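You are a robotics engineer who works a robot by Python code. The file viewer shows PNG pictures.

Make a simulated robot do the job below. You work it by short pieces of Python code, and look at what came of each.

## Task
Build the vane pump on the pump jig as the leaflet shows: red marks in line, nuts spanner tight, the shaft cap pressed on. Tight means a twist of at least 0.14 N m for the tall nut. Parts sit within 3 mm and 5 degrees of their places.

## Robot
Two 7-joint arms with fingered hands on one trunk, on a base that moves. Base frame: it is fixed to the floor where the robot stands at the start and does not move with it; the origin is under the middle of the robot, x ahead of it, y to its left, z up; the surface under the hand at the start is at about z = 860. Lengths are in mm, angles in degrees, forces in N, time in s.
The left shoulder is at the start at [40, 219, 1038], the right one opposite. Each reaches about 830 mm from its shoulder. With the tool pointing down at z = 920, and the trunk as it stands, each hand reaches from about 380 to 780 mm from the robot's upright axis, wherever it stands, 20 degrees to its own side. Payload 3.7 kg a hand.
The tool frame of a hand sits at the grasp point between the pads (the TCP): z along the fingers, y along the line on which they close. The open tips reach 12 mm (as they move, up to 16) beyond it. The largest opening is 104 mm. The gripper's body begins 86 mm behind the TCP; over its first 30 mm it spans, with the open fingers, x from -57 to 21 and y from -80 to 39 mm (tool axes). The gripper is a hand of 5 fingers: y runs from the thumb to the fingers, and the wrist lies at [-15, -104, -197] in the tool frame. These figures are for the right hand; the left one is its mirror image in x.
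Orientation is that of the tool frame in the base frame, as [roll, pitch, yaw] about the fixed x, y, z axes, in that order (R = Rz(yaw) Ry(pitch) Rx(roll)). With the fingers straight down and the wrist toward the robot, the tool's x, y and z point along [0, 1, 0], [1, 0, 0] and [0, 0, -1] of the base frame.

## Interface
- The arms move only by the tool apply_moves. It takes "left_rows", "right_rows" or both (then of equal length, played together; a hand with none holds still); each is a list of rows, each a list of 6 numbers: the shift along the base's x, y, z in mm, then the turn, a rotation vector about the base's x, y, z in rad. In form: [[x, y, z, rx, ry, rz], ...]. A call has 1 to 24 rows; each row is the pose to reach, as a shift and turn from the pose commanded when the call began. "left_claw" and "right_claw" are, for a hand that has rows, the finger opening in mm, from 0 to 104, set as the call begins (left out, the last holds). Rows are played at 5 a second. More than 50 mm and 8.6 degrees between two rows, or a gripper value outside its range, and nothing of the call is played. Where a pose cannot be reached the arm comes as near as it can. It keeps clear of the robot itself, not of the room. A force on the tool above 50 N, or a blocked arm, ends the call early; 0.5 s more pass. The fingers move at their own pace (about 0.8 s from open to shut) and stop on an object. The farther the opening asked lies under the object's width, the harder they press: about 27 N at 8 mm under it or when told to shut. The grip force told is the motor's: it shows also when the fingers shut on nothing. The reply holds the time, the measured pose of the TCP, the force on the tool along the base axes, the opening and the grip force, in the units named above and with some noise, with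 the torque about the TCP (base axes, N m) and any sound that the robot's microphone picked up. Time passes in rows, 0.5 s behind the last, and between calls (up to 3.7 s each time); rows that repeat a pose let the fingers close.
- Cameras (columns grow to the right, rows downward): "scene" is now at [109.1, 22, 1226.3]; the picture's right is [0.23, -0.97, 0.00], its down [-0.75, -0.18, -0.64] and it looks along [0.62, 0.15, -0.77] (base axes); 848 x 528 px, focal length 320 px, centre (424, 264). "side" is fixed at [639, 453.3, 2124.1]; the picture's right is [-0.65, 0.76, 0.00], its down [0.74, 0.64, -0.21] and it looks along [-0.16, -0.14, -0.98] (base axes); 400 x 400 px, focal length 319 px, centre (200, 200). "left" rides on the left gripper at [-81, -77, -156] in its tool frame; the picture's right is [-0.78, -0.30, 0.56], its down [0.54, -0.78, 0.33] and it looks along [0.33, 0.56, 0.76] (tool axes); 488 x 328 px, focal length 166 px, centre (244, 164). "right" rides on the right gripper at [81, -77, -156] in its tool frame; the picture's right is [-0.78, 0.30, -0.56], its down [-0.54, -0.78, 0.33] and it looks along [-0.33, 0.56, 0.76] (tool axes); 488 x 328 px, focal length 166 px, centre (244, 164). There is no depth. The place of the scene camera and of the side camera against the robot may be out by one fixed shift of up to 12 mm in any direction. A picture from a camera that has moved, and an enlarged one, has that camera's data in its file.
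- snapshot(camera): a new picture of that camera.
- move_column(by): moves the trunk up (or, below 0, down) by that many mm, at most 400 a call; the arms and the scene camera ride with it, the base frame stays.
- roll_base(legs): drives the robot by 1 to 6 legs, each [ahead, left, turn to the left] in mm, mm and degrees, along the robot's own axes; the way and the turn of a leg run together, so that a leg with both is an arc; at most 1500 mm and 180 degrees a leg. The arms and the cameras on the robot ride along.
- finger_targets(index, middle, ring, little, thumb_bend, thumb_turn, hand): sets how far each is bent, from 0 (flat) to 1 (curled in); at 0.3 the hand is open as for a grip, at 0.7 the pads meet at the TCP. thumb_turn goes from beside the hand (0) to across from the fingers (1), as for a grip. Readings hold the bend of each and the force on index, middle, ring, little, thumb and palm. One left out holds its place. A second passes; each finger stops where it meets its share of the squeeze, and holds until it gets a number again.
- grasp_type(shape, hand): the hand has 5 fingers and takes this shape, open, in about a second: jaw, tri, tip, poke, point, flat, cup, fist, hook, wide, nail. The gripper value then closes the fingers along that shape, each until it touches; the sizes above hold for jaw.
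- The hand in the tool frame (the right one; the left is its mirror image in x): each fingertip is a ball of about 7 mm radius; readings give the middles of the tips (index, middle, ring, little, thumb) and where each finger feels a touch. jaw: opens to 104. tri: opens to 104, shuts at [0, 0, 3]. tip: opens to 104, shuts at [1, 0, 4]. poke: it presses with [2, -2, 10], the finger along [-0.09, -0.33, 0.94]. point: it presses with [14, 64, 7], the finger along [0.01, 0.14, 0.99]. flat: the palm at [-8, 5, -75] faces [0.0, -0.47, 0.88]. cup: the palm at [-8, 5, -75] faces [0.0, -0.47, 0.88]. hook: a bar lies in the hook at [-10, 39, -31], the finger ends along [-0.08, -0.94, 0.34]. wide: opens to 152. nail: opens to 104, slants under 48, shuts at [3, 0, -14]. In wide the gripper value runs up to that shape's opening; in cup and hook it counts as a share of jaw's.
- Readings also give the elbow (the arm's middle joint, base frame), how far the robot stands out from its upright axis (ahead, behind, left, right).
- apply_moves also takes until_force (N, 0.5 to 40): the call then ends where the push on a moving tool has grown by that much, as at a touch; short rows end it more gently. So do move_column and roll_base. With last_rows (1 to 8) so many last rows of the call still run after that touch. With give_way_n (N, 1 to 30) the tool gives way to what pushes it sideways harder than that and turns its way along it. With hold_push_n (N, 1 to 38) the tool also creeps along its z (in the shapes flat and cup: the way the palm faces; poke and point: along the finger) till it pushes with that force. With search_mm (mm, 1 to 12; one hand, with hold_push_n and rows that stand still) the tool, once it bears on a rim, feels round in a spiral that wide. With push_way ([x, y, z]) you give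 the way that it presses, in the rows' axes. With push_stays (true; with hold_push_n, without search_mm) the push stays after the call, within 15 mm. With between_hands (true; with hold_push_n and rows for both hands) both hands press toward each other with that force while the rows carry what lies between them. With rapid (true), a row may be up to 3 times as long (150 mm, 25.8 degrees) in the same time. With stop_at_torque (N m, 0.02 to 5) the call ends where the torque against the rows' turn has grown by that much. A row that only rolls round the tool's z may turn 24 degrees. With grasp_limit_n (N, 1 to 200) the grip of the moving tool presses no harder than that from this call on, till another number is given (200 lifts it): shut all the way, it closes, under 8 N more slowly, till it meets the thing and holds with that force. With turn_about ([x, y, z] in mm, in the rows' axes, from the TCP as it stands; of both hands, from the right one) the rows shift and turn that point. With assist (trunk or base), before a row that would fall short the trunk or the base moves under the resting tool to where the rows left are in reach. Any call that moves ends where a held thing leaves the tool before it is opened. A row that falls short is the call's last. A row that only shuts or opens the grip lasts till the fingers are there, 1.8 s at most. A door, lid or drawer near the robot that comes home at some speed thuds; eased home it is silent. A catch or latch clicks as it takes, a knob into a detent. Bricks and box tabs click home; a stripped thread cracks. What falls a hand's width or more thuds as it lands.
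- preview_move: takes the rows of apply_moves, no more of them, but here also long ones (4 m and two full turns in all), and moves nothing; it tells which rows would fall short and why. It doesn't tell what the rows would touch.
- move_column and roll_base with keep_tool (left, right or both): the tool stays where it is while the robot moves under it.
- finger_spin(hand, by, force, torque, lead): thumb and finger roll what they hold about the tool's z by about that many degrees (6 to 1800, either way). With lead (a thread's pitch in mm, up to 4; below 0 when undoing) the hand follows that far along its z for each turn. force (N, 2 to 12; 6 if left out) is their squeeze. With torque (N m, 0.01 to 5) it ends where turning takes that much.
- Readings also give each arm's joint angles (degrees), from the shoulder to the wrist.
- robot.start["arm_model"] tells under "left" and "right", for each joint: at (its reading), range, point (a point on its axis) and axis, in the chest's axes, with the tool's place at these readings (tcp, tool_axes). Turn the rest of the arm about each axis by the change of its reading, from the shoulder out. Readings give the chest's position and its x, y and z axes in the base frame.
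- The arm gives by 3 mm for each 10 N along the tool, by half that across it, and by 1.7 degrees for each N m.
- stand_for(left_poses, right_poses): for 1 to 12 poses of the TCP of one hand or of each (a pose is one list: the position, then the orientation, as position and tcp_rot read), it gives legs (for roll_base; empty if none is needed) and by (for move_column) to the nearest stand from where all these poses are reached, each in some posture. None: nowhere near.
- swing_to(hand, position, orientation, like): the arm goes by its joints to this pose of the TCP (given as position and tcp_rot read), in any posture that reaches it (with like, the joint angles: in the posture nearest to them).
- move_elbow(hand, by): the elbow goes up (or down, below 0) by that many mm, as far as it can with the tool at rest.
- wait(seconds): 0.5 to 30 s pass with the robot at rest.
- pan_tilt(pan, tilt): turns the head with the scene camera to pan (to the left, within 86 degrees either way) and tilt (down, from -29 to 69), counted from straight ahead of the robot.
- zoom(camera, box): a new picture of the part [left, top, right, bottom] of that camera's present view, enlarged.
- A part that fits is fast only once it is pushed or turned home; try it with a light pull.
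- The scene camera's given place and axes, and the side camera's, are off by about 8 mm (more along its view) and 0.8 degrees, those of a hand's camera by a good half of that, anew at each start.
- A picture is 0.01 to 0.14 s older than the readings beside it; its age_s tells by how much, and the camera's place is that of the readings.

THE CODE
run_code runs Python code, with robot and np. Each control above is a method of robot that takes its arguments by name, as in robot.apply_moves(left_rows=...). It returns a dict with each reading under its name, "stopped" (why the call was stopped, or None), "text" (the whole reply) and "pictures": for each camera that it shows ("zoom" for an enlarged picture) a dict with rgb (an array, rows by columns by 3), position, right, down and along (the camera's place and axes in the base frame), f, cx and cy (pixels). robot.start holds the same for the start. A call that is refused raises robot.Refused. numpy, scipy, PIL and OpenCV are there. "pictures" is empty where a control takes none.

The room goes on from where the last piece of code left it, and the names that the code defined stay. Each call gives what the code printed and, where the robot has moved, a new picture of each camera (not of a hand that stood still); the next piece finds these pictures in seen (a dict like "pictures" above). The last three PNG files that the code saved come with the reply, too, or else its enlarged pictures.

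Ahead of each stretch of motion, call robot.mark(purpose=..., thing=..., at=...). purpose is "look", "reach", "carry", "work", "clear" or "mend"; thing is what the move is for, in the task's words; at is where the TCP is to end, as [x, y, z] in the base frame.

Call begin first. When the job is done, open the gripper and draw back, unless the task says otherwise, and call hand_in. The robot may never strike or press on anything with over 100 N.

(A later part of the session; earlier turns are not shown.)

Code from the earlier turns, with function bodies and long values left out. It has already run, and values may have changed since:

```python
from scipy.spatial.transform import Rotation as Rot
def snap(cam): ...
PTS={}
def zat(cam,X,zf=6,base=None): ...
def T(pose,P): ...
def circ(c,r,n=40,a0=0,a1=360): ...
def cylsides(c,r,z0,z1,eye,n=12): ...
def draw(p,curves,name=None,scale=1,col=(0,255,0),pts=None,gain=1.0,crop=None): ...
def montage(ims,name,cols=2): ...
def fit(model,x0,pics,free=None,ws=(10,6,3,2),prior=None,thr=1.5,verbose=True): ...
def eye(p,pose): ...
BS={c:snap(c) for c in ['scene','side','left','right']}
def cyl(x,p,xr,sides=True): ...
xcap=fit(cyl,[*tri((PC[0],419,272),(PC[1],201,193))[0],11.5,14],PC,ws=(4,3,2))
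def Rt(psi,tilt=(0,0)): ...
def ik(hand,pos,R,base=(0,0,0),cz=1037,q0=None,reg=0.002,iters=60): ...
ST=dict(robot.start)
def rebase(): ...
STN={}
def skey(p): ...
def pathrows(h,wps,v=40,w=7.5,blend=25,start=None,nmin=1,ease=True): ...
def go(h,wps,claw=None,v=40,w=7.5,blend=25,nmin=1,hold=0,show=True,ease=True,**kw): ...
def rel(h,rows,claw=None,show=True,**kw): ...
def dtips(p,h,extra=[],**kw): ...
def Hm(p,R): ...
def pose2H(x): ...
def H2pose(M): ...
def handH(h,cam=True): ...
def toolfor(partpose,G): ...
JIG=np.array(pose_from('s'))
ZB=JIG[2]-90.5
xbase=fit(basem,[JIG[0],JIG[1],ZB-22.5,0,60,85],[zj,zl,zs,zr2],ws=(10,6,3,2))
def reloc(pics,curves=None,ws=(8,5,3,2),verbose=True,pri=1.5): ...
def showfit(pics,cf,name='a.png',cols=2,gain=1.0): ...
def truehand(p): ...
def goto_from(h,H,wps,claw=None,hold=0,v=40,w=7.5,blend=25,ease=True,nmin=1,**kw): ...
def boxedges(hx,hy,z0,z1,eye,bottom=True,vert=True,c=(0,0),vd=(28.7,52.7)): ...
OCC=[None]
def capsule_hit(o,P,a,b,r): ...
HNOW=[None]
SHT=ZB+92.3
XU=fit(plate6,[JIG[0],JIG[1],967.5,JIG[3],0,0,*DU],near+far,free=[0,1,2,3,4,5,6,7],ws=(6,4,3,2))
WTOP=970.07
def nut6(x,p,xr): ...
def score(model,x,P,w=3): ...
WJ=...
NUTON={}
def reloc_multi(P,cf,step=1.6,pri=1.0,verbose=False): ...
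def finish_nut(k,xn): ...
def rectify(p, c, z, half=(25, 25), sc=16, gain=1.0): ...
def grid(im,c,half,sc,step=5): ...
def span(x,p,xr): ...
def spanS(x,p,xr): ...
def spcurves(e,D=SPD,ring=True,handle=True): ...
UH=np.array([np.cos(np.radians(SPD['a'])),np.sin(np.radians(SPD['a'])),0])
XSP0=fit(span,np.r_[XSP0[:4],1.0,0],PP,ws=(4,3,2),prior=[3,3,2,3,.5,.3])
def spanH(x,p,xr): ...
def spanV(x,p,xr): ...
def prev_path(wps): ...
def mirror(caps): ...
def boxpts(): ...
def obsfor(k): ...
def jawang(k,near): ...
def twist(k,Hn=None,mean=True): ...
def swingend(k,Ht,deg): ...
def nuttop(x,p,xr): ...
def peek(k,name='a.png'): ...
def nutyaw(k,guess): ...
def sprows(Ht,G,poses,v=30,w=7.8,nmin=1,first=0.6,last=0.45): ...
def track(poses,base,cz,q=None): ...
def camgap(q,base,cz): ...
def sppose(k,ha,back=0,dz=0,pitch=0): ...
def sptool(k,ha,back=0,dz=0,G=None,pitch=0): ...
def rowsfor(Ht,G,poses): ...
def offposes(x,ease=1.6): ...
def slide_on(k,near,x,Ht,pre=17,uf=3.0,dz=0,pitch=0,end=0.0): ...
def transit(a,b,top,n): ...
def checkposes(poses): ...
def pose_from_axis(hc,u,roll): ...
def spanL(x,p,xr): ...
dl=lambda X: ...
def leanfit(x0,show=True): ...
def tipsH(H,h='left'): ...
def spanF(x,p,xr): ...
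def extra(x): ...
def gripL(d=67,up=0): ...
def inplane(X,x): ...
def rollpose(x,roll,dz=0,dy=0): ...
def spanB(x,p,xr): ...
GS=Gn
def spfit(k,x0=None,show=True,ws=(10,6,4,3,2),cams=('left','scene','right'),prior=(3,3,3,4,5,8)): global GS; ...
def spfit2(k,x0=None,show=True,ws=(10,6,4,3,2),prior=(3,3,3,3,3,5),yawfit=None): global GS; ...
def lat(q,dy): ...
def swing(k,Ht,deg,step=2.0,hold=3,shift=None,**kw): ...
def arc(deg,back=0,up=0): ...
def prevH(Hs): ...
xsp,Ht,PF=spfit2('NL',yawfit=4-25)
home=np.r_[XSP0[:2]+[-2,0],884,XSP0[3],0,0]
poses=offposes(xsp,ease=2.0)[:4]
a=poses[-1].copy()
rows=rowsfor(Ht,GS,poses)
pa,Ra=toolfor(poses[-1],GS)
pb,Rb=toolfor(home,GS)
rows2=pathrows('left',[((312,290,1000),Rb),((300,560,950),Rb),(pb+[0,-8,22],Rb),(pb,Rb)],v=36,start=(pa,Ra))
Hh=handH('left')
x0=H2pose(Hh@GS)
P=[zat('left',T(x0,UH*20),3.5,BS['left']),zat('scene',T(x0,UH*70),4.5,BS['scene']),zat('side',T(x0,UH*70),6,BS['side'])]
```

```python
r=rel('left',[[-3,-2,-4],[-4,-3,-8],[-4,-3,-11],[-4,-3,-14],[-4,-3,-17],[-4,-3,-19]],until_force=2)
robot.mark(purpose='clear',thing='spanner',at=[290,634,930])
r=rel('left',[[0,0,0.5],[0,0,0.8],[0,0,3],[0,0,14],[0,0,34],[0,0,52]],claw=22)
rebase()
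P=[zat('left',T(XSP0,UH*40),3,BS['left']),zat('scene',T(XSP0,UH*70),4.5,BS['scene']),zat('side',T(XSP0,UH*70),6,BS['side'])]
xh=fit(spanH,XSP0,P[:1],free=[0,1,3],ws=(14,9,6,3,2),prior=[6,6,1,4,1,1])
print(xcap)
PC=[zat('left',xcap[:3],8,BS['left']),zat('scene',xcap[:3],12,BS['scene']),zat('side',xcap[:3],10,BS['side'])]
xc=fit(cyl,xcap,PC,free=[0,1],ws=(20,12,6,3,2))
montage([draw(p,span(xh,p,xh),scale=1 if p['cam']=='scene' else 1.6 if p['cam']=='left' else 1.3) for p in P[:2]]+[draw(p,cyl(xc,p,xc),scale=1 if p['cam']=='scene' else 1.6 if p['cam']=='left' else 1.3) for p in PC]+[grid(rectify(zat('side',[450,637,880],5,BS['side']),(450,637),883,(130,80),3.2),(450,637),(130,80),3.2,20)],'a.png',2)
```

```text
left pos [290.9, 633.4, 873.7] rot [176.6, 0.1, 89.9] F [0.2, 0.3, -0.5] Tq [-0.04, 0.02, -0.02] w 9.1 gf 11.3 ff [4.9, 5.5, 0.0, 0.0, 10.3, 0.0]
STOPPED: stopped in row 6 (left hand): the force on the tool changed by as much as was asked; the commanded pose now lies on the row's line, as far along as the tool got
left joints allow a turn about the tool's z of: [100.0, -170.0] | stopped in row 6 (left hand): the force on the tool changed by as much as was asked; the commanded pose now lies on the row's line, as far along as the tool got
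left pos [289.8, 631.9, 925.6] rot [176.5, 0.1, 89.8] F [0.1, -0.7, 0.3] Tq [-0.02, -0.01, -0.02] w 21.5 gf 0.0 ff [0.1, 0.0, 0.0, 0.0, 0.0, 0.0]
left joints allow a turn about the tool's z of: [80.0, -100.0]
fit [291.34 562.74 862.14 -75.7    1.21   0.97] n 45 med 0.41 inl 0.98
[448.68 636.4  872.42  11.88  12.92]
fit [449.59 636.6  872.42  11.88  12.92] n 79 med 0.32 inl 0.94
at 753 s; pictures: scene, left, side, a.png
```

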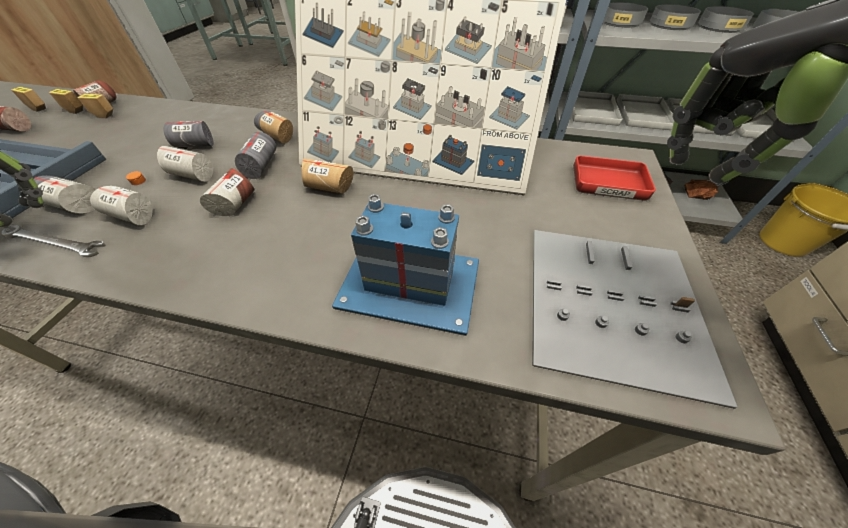

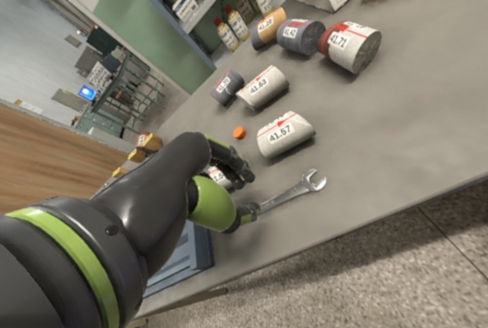

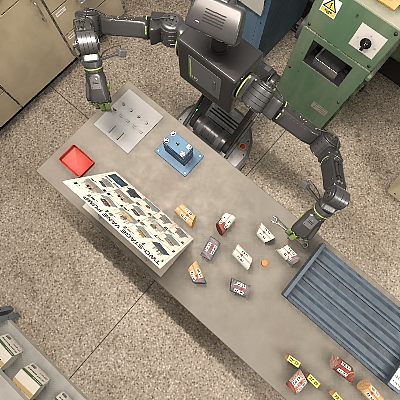

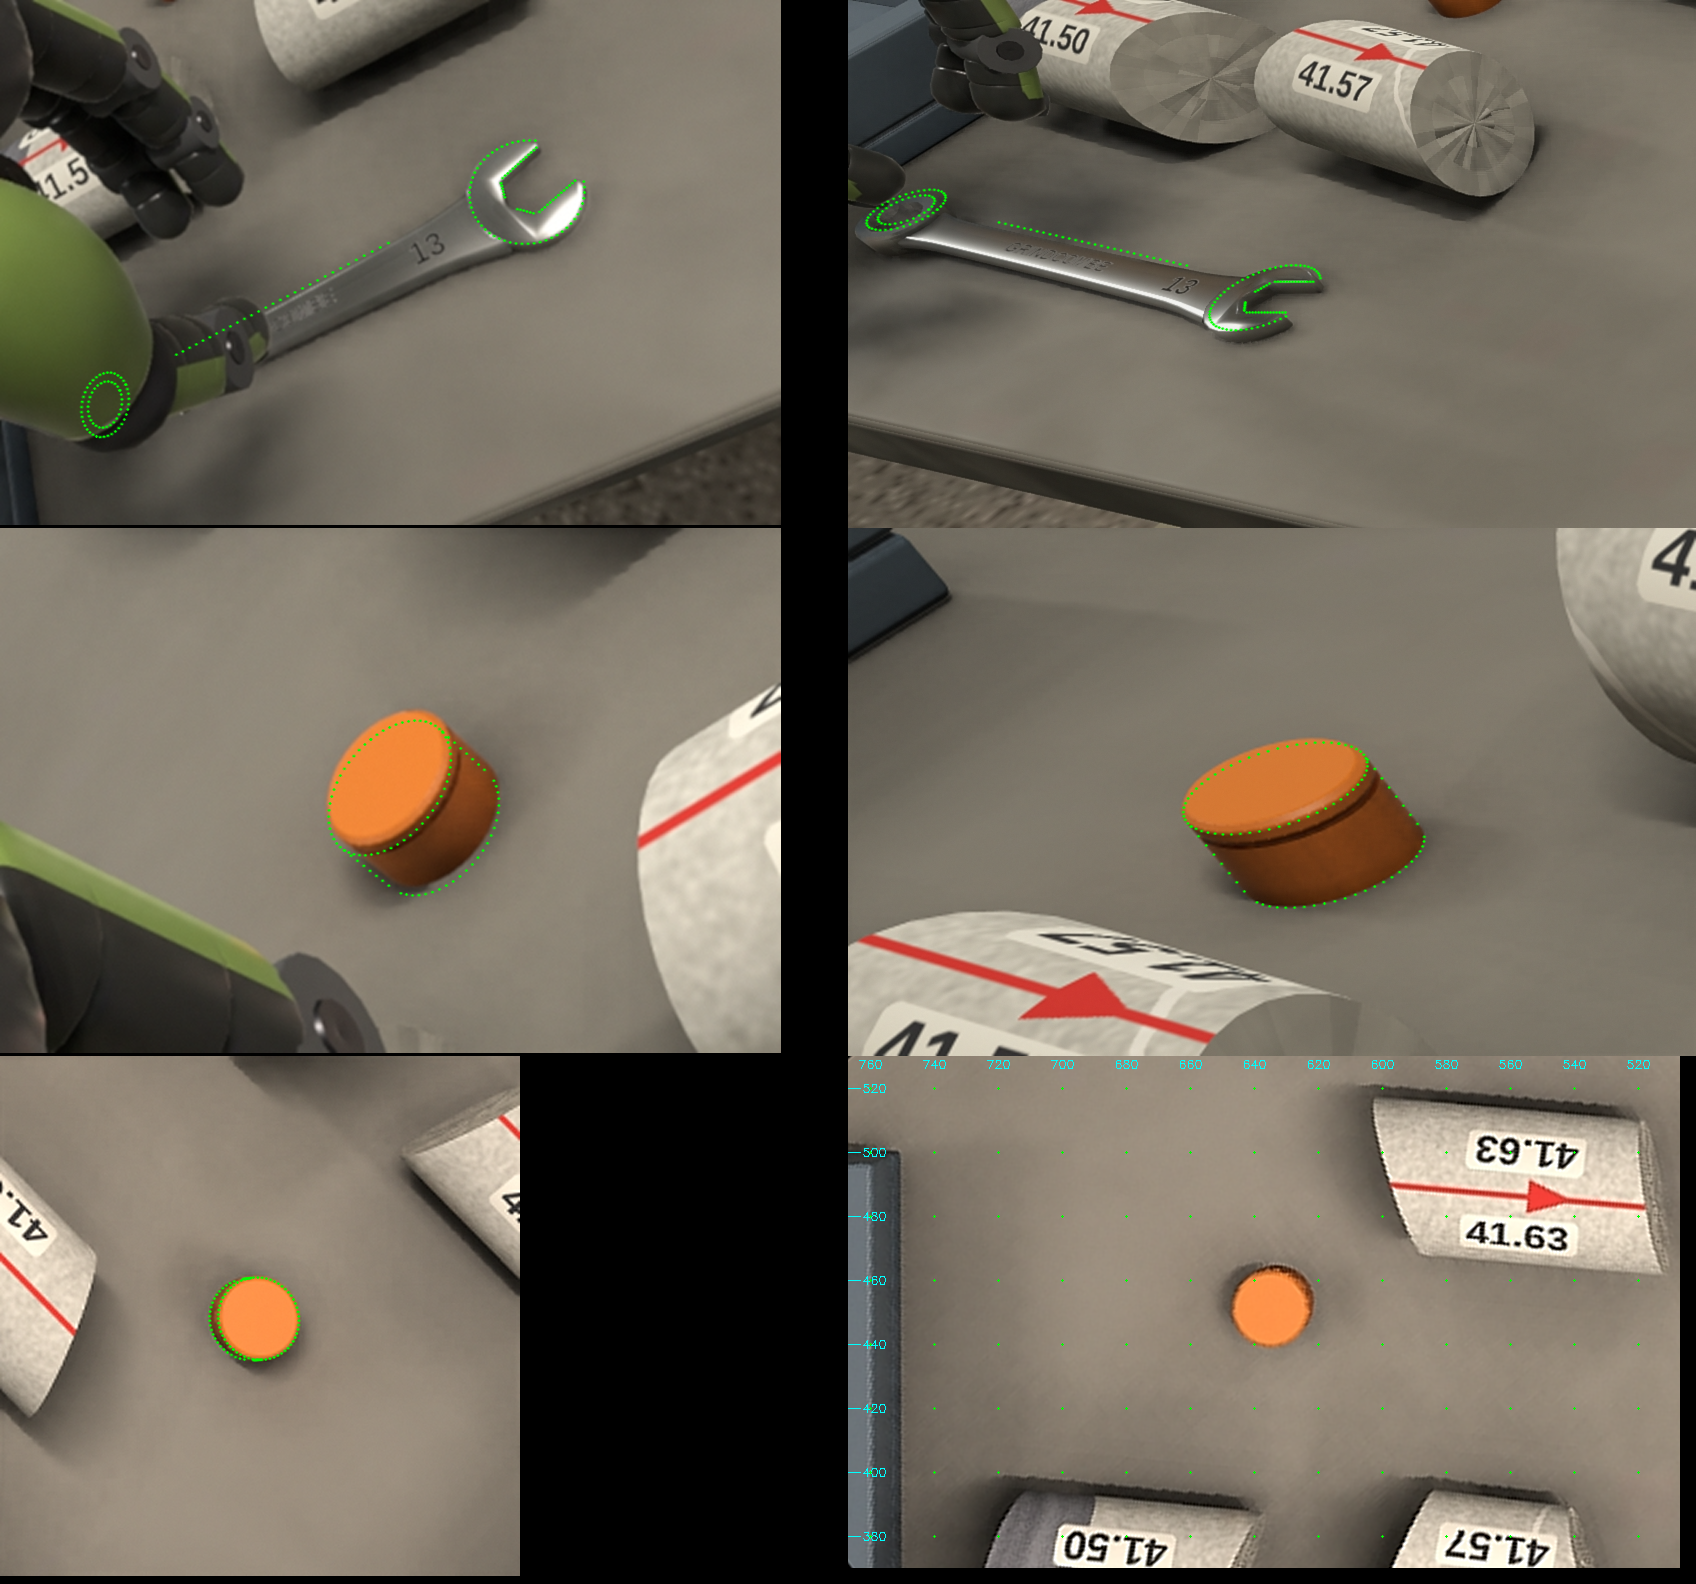

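```python
PSC=15
capc=np.array([449.6,636.6,872.4]);tg=np.r_[capc[:2],893]-Rt(PSC)@np.array([0,-1.6,0])
robot.mark(purpose='reach',thing='shaft cap',at=[float(tg[0]),float(tg[1]),873])
r=go('left',[((330,632,940),Rt(4)),((tg[0]-12,tg[1]-2,936),Rt(PSC)),(tg,Rt(PSC))],claw=38,v=32)
print(ST['left_fingertips'])
rebase();Hh=handH('left')
PC=[zat('left',capc,5,BS['left']),zat('scene',capc+[0,0,15],7,BS['scene']),zat('side',capc+[-20,0,0],6,BS['side'])]
HNOW[0]=Hh
xc=fit(cyl,np.r_[capc,11.88,12.92],PC[:1],free=[0,1],ws=(14,9,6,3,2));print('hand',Hh[:3,3],'cap in tool',np.linalg.inv(Hh)@np.r_[xc[:3],1])
montage([dtips(p,'left',cyl(xc,p,xc),scale=1 if p['cam']=='scene' else 1.6 if p['cam']=='left' else 1.3) for p in PC],'a.png',2)
```

```text
left pos [450.8, 637.4, 890.2] rot [-179.7, 0.0, 105.0] F [0.2, -0.1, 0.2] Tq [-0.04, 0.0, 0.04] w 36.9 gf 0.0 ff [0.0, 0.0, 0.0, 0.0, 0.1, 0.0]
left joints allow a turn about the tool's z of: [40.0, -120.0]
[[-9.2, 26.0, 4.5], [7.0, 26.6, 3.6], [25.5, -6.8, -54.4], [35.7, -7.9, -62.1], [-0.6, -27.2, 2.8]]
fit [449.56 636.34 872.4   11.88  12.92] n 77 med 0.14 inl 1.0
hand [449.97 636.34 889.9 ] cap in tool [ 0.09 -0.29 17.5   1.  ]
at 755 s; pictures: scene, left, side, a.png
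```

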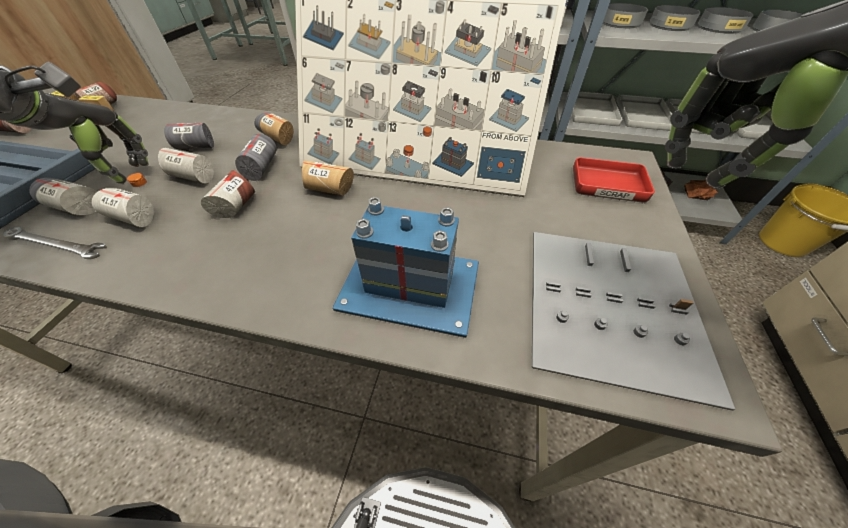

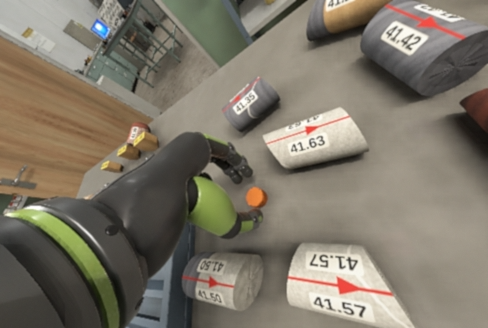

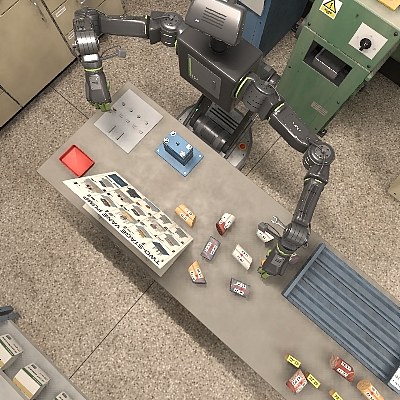

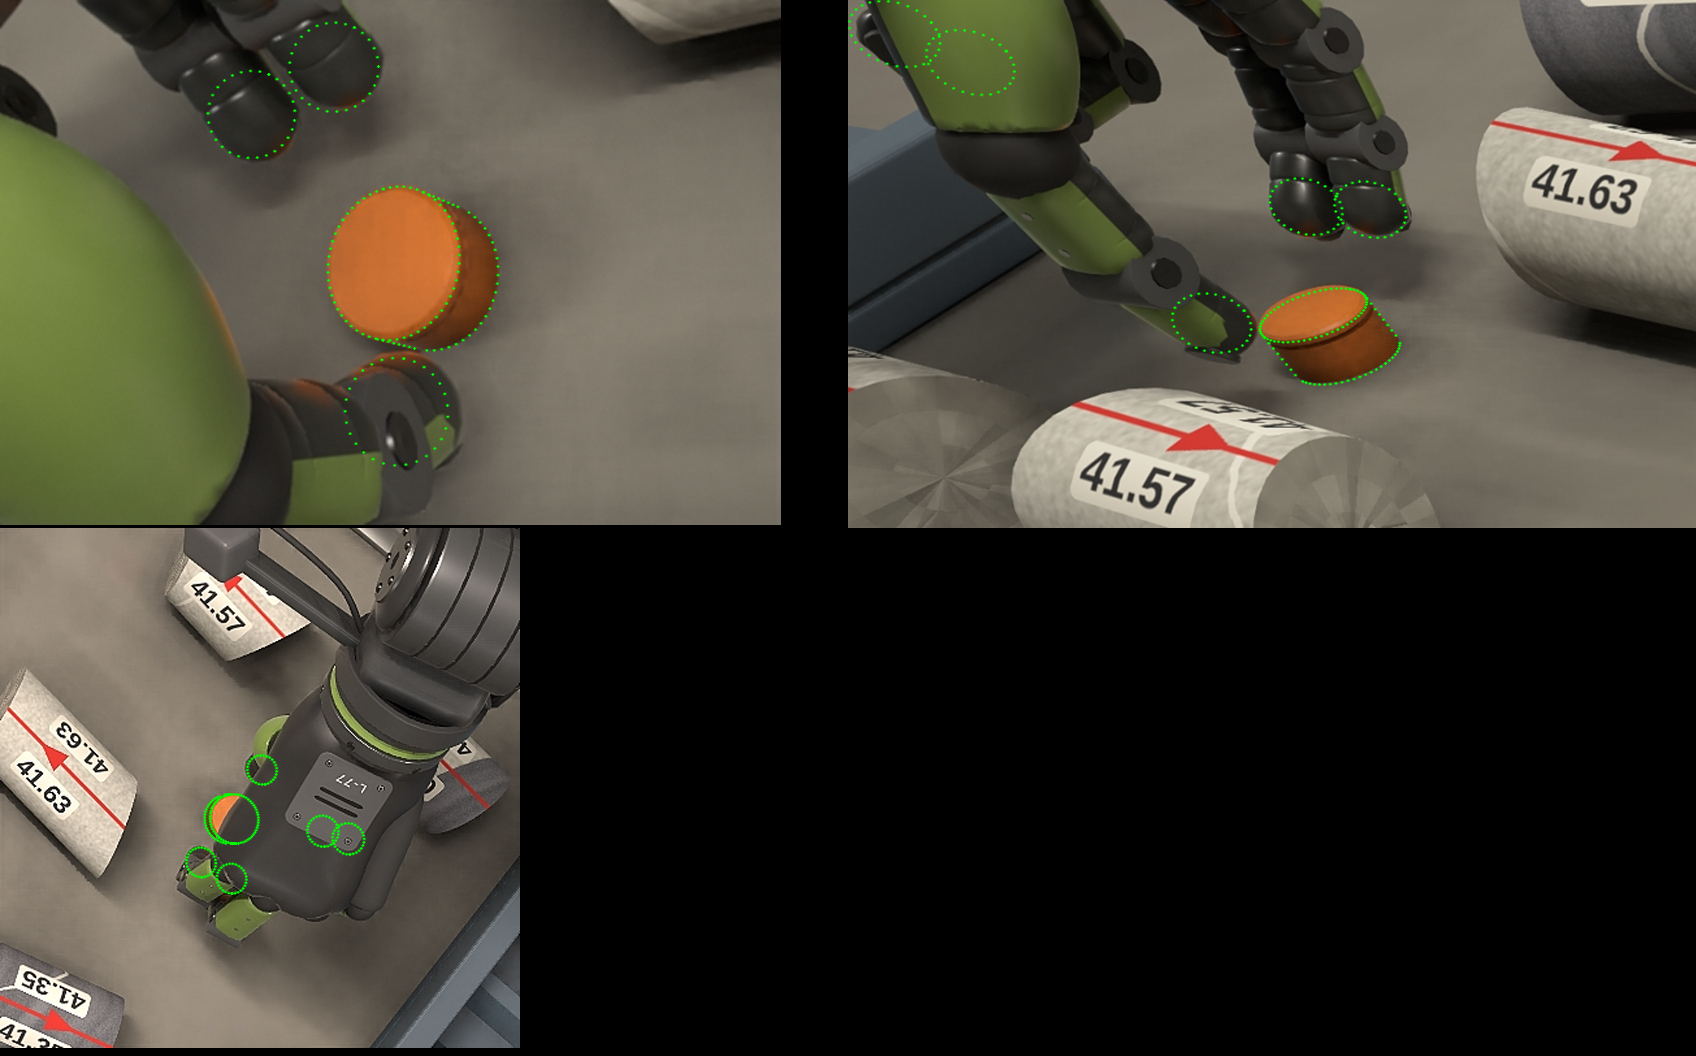

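```python
r=rel('left',[[-1.2,0.4,-6],[-1.4,0.4,-11],[-1.4,0.4,-15],[-1.4,0.4,-17.4]],until_force=1.5)
print(handH('left')[:3,3])
r=rel('left',[[0,0,0]]*5,claw=0,grasp_limit_n=12)
print(ST['left_fingertips'],ST['left_touch'],handH('left')[:3,3])
ff=ST['left_finger forces']
if min(ff[0],ff[1])>2 and ff[4]>5:
    robot.mark(purpose='carry',thing='shaft cap',at=[333.8,94.1,1003])
    r=rel('left',[[0,0,5],[0,0,13],[0,0,25]])
rebase();Hh=handH('left');c0=Hh[:3,3]+[1,0,0]
PC=[zat('left',c0,7,BS['left']),zat('scene',c0,12,BS['scene'])]
def capm(x,p,xr):
    e=eye(p,xr[:6]);r,h=11.88,12.92;a=np.degrees(np.arctan2(e[1],e[0]))
    cs=[circ((0,0,0),r,60),circ((0,0,-h),r,24,a-75,a+75)]+cylsides((0,0),r,-h,0,e,8)
    return [T(x[:6],c) for c in cs]
def occ_tri(o,P):
    m=np.zeros(len(P),bool);H=HNOW[0];tp=np.array(ST['left_fingertips']);W=lambda q:H[:3,:3]@q+H[:3,3]
    for i in(0,1): m|=capsule_hit(o,P,W(tp[i]),W(tp[i]+[0,11,-18]),7.6)
    return m|capsule_hit(o,P,W(tp[4]),W(tp[4]+[0,-10,-26]),8.8)
HNOW[0]=Hh;OCC[0]=occ_tri
try: xc=fit(capm,np.r_[c0,0,0,0],PC,free=[0,1,2,4,5],ws=(14,9,6,3,2),prior=[2,2,2,1,4,4])
finally: OCC[0]=None
GC=np.linalg.inv(Hh)@pose2H(xc);print(GC.round(3))
montage([draw(p,capm(xc,p,xc),scale=1 if p['cam']=='scene' else 1.6) for p in PC],'a.png',2)
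```

```text
left pos [449.4, 638.3, 874.8] rot [-179.7, 0.0, 105.1] F [-0.4, 0.5, -0.2] Tq [-0.01, 0.01, -0.03] w 36.9 gf 0.1 ff [0.1, 0.0, 0.0, 0.0, 0.0, 0.0]
left joints allow a turn about the tool's z of: [40.0, -120.0]
[450.57 636.75 873.87]
left pos [449.4, 638.3, 874.9] rot [-179.7, 0.0, 105.1] F [1.1, 0.5, -0.2] Tq [0.0, 0.01, -0.01] w 16.7 gf 8.7 ff [4.1, 4.5, 0.0, 0.1, 8.4, 0.0]
left joints allow a turn about the tool's z of: [40.0, -120.0]
[[-9.2, 13.8, 4.8], [9.0, 13.7, 4.2], [25.0, -7.0, -62.4], [36.4, -7.8, -68.2], [0.0, -17.4, 2.7]] [[-6.6, 9.9, 3.3], [5.8, 9.2, 4.5], None, None, [-0.3, -12.5, 2.8]] [450.59 636.76 873.98]
left pos [449.9, 638.0, 901.3] rot [-179.7, 0.0, 105.1] F [-1.1, 1.1, 0.1] Tq [0.0, 0.02, -0.01] w 15.9 gf 8.2 ff [3.7, 4.4, 0.0, 0.0, 7.8, 0.0]
left joints allow a turn about the tool's z of: [40.0, -110.0]
fit [450.05 636.15 899.48   0.     0.03  -0.65] n 44 med 0.2 inl 1.0
[[-0.26  0.96  0.   -1.4 ]
 [ 0.96  0.26 -0.01  0.05]
 [-0.01 -0.   -1.    0.41]
 [ 0.    0.    0.    1.  ]]
at 760 s; pictures: scene, left, side, a.png
```

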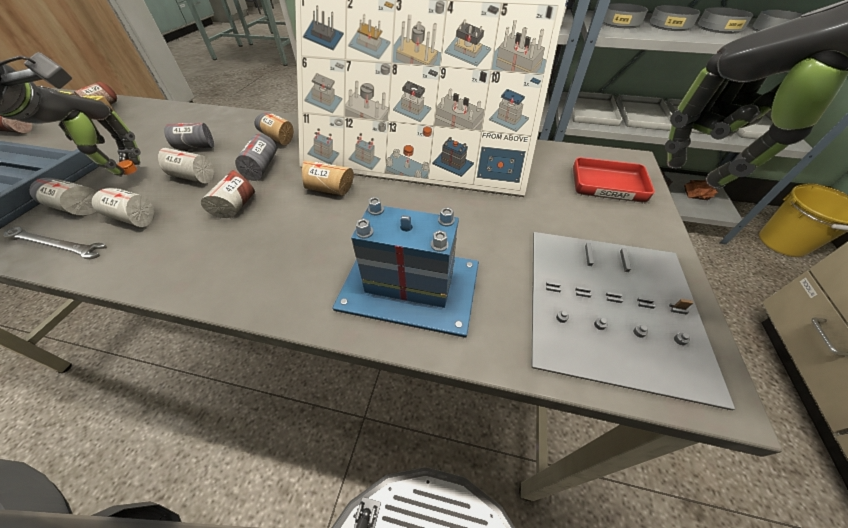

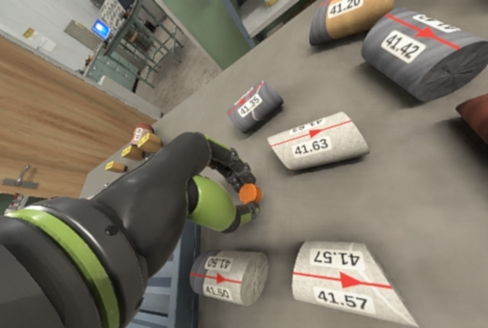

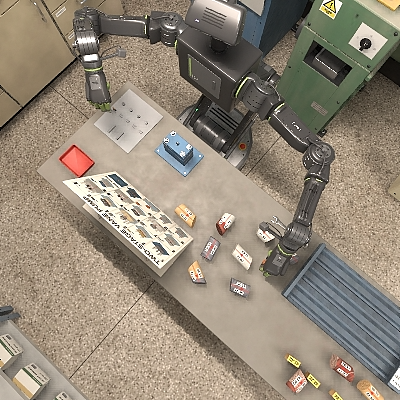

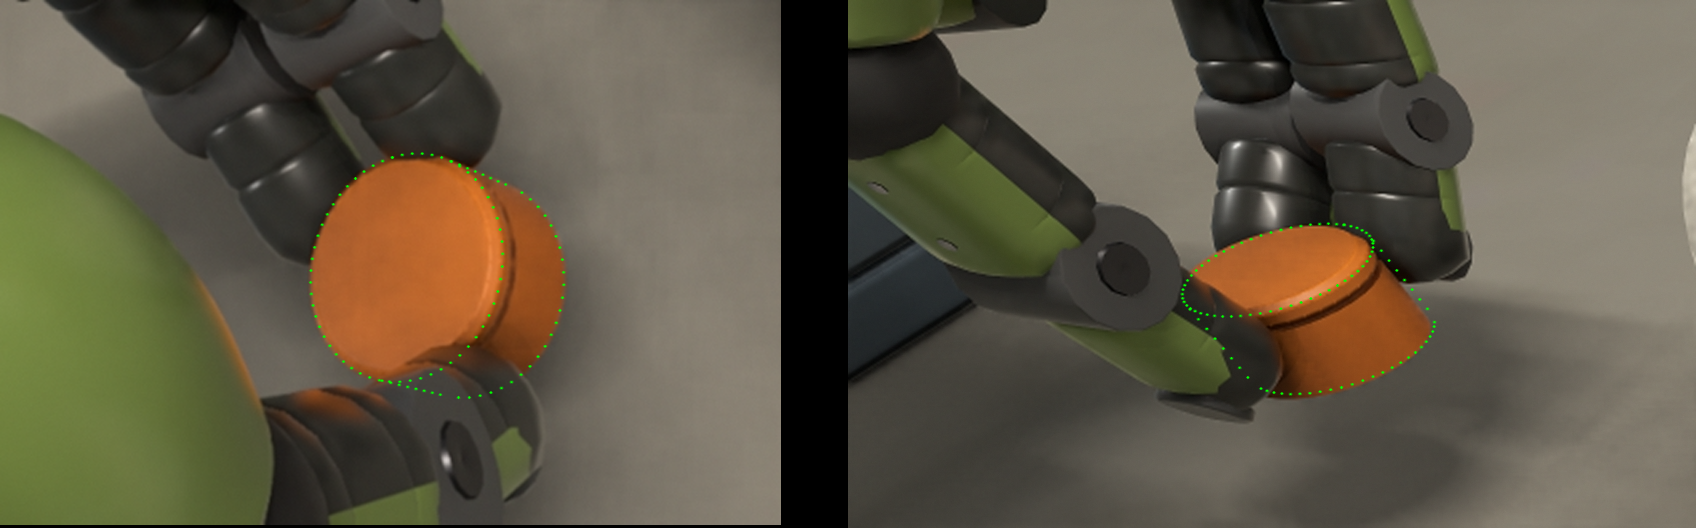

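```python
def capfit_left(x0=None,zfix=1.5):
    b=snap('left');H=handH('left');x0=H2pose(H@GC);p=zat('left',x0[:3],7,b);HNOW[0]=H;OCC[0]=occ_tri
    try: x=fit(capm,x0,[p],free=[0,1,2,4,5],ws=(8,5,3,2),prior=[2,2,2,1,4,4],verbose=False)
    finally: OCC[0]=None
    G=np.linalg.inv(H)@pose2H(x);m=(p['rgb'][...,0].astype(int)-p['rgb'][...,2]>60);ys,xs_=np.nonzero(m)
    print('G',G[:3,3],G[:3,2],'blob',(xs_.mean()-p['cx'])/p['f']*190,(ys.mean()-p['cy'])/p['f']*190,m.sum(),'age',p.get('age_s'));return p
p=PC[0];m=(p['rgb'][...,0].astype(int)-p['rgb'][...,2]>60);ys,xs_=np.nonzero(m);print('before',(xs_.mean()-p['cx'])/p['f']*190,(ys.mean()-p['cy'])/p['f']*190,m.sum())
p=capfit_left()
pj=np.array([JIG[0],JIG[1],SHT+13+6])
for psi in(15,0,-15,-30):
    print(psi,end=' ');prev_path([((440,600,950),Rt(15)),((380,300,1005),Rt(psi)),(pj,Rt(psi)),(pj-[0,0,20],Rt(psi))])
    q,e,m_,el=ik('left',pj-[0,0,12],Rt(psi),(-31,-5.3,0.3),1028,np.array(ST['left_joint angles']));print(q.round(0),round(m_))
```

```text
before 6.7107226925226104 34.39490728007227 18049
G [-1.5  -0.13  0.02] [ 0.01 -0.01 -1.  ] blob 6.740318598931778 34.325890317957715 17662 age 0.026
15 every row is in reach

[133.  33. -97. 129.  93. -92. 107.] 15
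0 every row is in reach

[128.  40. -92. 131.  89. -88.  91.] 13
-15 every row is in reach

[122.  45. -87. 131.  89. -83.  74.] 13
-30 every row is in reach

[117.  49. -83. 130.  91. -77.  55.] 14
at 760 s; pictures: scene, side, 2626_zoom.png
```

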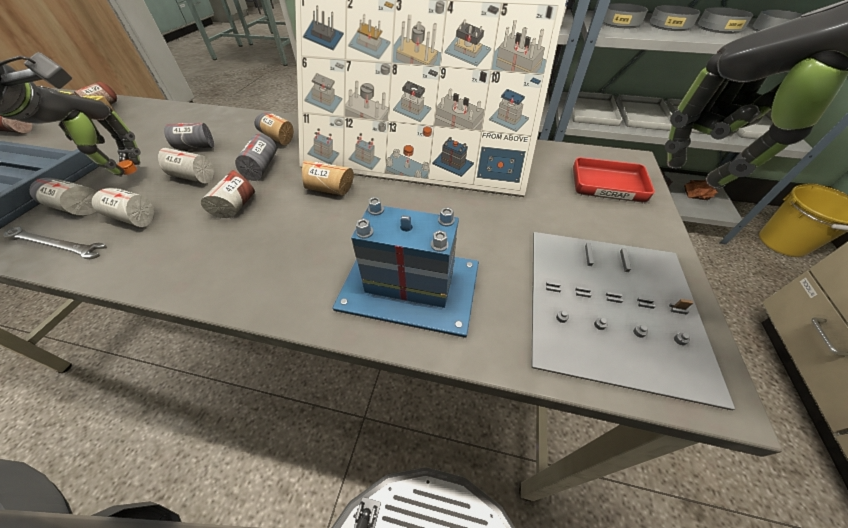

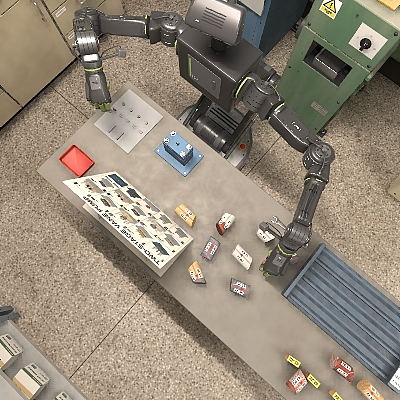

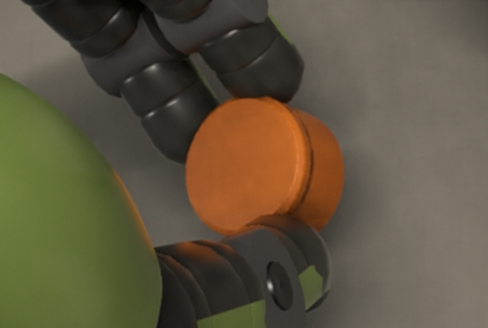

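```python
Hh=handH('left');xc=H2pose(Hh@GC)
tgt=np.r_[JIG[0],JIG[1],SHT+12.92+7,xc[3],0,0];pb,Rb=toolfor(tgt,GC);print(pb)
r=goto_from('left',Hh,[((446,628,945),Hh[:3,:3]),((400,400,995),Rb),(pb+[8,45,12],Rb),(pb,Rb)],v=33)
print(ST['left_fingertips'],ST['left_touch'])
def capfit(x0=None,cams=('left','right','scene'),show=True,held=True):
    global GC
    x0=H2pose(handH('left')@GC) if x0 is None else np.array(x0,float)
    def tc(p): 
        pose=[JIG[0],JIG[1],ZB,JIG[3]];e=eye(p,pose)
        cs=[circ((*WJ[k],WTOP),9,48) for k in WJ]+[T(XU[:6],c) for c in boxedges(28.7,52.7,-11.8,0,eye(p,XU[:6]),bottom=False)]
        cs+=[circ(PTS[n],4.0,24) for n in('bNL','bNR','bFL','bFR')]
        for k,x in NUTON.items(): cs+=nut6(x,p,x)
        return cs+[T(xbase[:4],c) for c in boxedges(*xbase[4:6],-8,0,e,bottom=False,vert=False)]
    rebase();c=x0[:3]-[0,0,12]
    P=[zat(k,c,6,BS[k]) for k in cams];far=[zat(k,[JIG[0],JIG[1],960],{'left':2.5,'right':2.5,'scene':4}[k],BS[k]) for k in cams]
    for p in P: STN.pop(skey(p),None)
    reloc([p for p in P+far if p['cam']!='left'],tc,ws=(10,6,4,3,2),verbose=False)
    reloc_multi([p for p in P+far if p['cam']=='left'],tc,verbose=True)
    Ht=truehand(P[0]);HNOW[0]=Ht
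    if held: x0=H2pose(Ht@GC)
    OCC[0]=occ_tri
    try:
        best=[]
        for dz in(-2,0,2):
            x=fit(capm,x0+[0,0,dz,0,0,0],P,free=[0,1,2,4,5],ws=(12,8,5,3,2),prior=[2,2,3,1,4,4],verbose=False);best.append((score(capm,x,P),x))
    finally: OCC[0]=None
    best.sort(key=lambda b:-b[0]);x=best[0][1]
    if held: GC=np.linalg.inv(Ht)@pose2H(x)
    print([round(b[0]) for b in best],'cap',x,'bottom off axis',T(x,[0,0,-12.92])[:2]-JIG[:2],'bottom over cover',round(x[2]-12.92-XU[2],2),'top over shaft',round(x[2]-SHT,2),'hand',Ht[:3,3],'G',GC[:3,3])
    if show: showfit(P,lambda p:capm(x,p,x),'a.png',2,gain=1.2)
    return x,Ht,P
if not r.get('stopped'): xc,Ht,PC=capfit()
```

```text
[ 333.38   95.43 1002.24]
left pos [331.7, 96.0, 1003.2] rot [-179.5, -0.2, 105.2] F [-0.5, -0.6, -0.5] Tq [-0.01, -0.02, 0.01] w 15.2 gf 8.9 ff [4.3, 4.2, 0.1, 0.0, 8.0, 0.1]
left joints allow a turn about the tool's z of: [250.0, -120.0]
[[-9.2, 13.8, 4.8], [9.3, 12.6, 3.9], [24.8, -3.7, -65.8], [37.3, -4.3, -71.2], [0.4, -17.1, 2.9]] [[-7.0, 9.5, 2.7], [5.7, 9.6, 3.0], None, None, [0.2, -12.1, 1.5]]
left [485, 484, 478, 476, 290, 265, 250, 243, 228] [ 0.34  0.36 -0.8  -0.05 -0.1  -0.01]
[82, 80, 74] cap [ 331.76   93.2  1002.07    0.17   -0.69    0.85] bottom off axis [-2.21 -1.05] bottom over cover 21.78 top over shaft 20.17 hand [ 331.28   94.44 1001.88] G [-1.32  0.14 -0.2 ]
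at 765 s; pictures: scene, left, side, a.png
```

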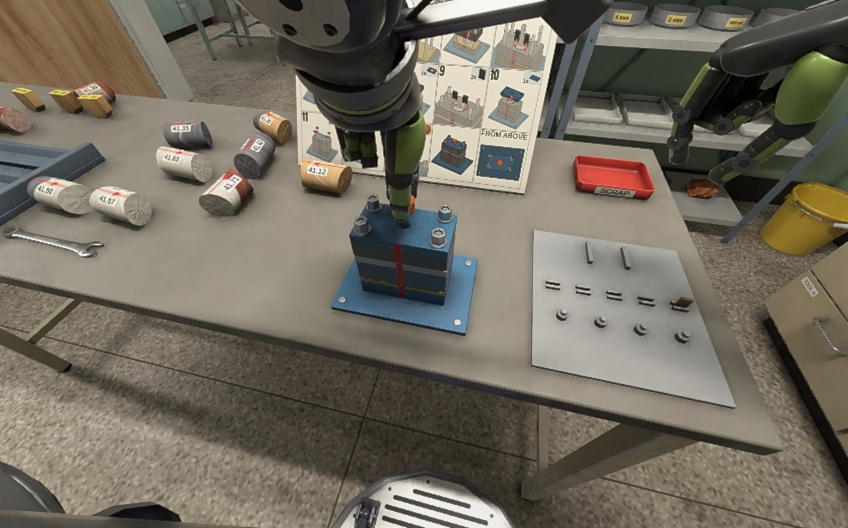

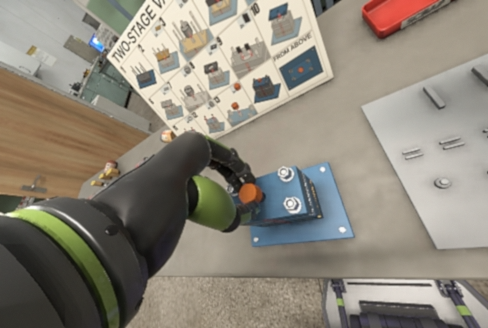

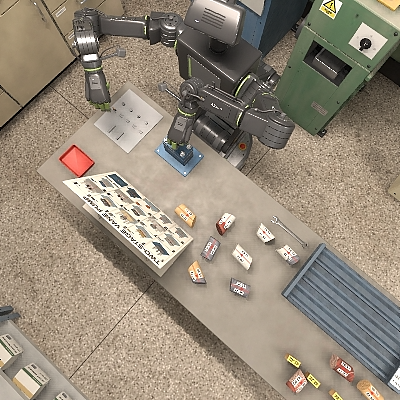

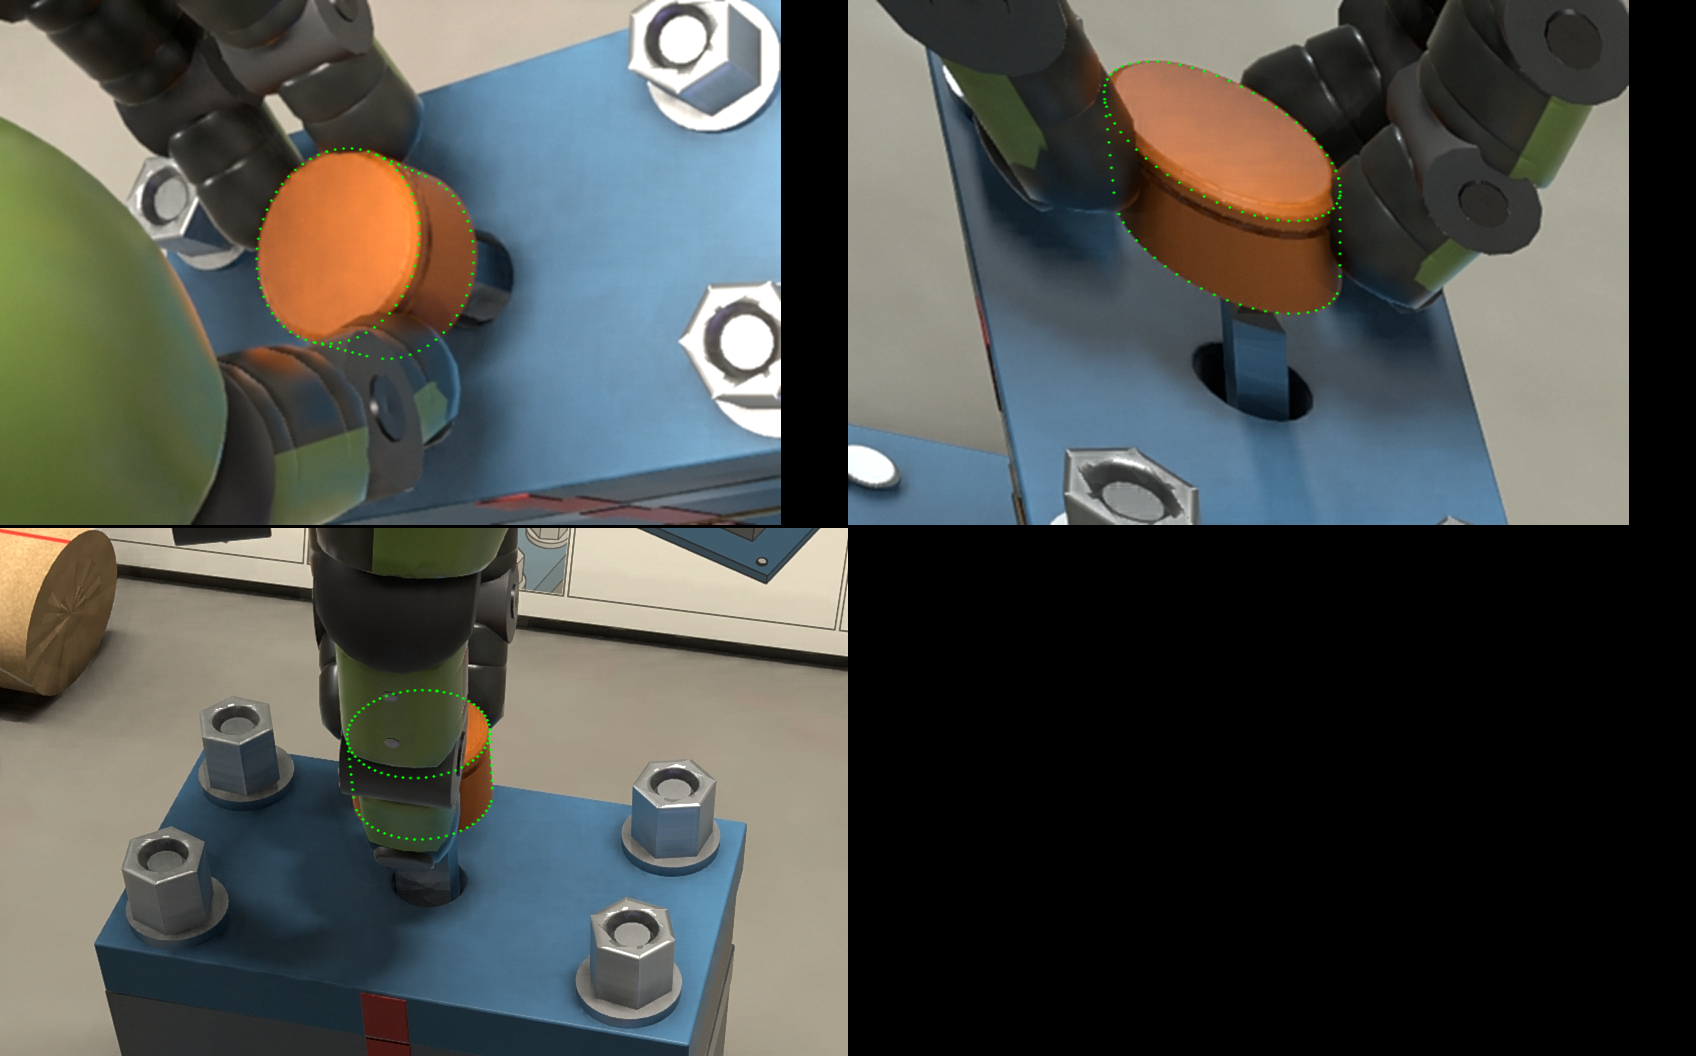

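```python
def capdelta(x,Ht,z):
    tgt=np.r_[JIG[0],JIG[1],z,x[3],0,0];D=pose2H(tgt)@np.linalg.inv(pose2H(x));o=Ht[:3,3]
    return np.r_[D[:3,:3]@o+D[:3,3]-o,Rot.from_matrix(D[:3,:3]).as_rotvec()]
d=capdelta(xc,Ht,SHT+12.92+1.8);d[3:]*=0.6;print(d)
r=rel('left',[d*[0.8,0.8,0.5,0.8,0.8,0.8],d])
xc,Ht,PC=capfit()
```

```text
[ 2.03  0.89 -5.44  0.01 -0.01 -0.  ]
left pos [334.3, 97.1, 996.6] rot [-179.9, -0.3, 105.0] F [0.8, 0.6, 0.8] Tq [0.03, 0.04, -0.01] w 15.2 gf 8.3 ff [4.3, 4.1, 0.0, 0.0, 8.0, 0.0]
left joints allow a turn about the tool's z of: [250.0, -120.0]
left [467, 451, 396, 236, 235, 228, 226, 213, 172] [-0.    1.43  0.41 -0.1  -0.14  0.  ]
[94, 89, 88] cap [333.96  94.49 996.12   0.07  -0.79   0.3 ] bottom off axis [0.1  0.22] bottom over cover 15.83 top over shaft 14.22 hand [333.41  95.62 996.38] G [-1.24  0.24  0.25]
at 765 s; pictures: scene, left, side, a.png
```

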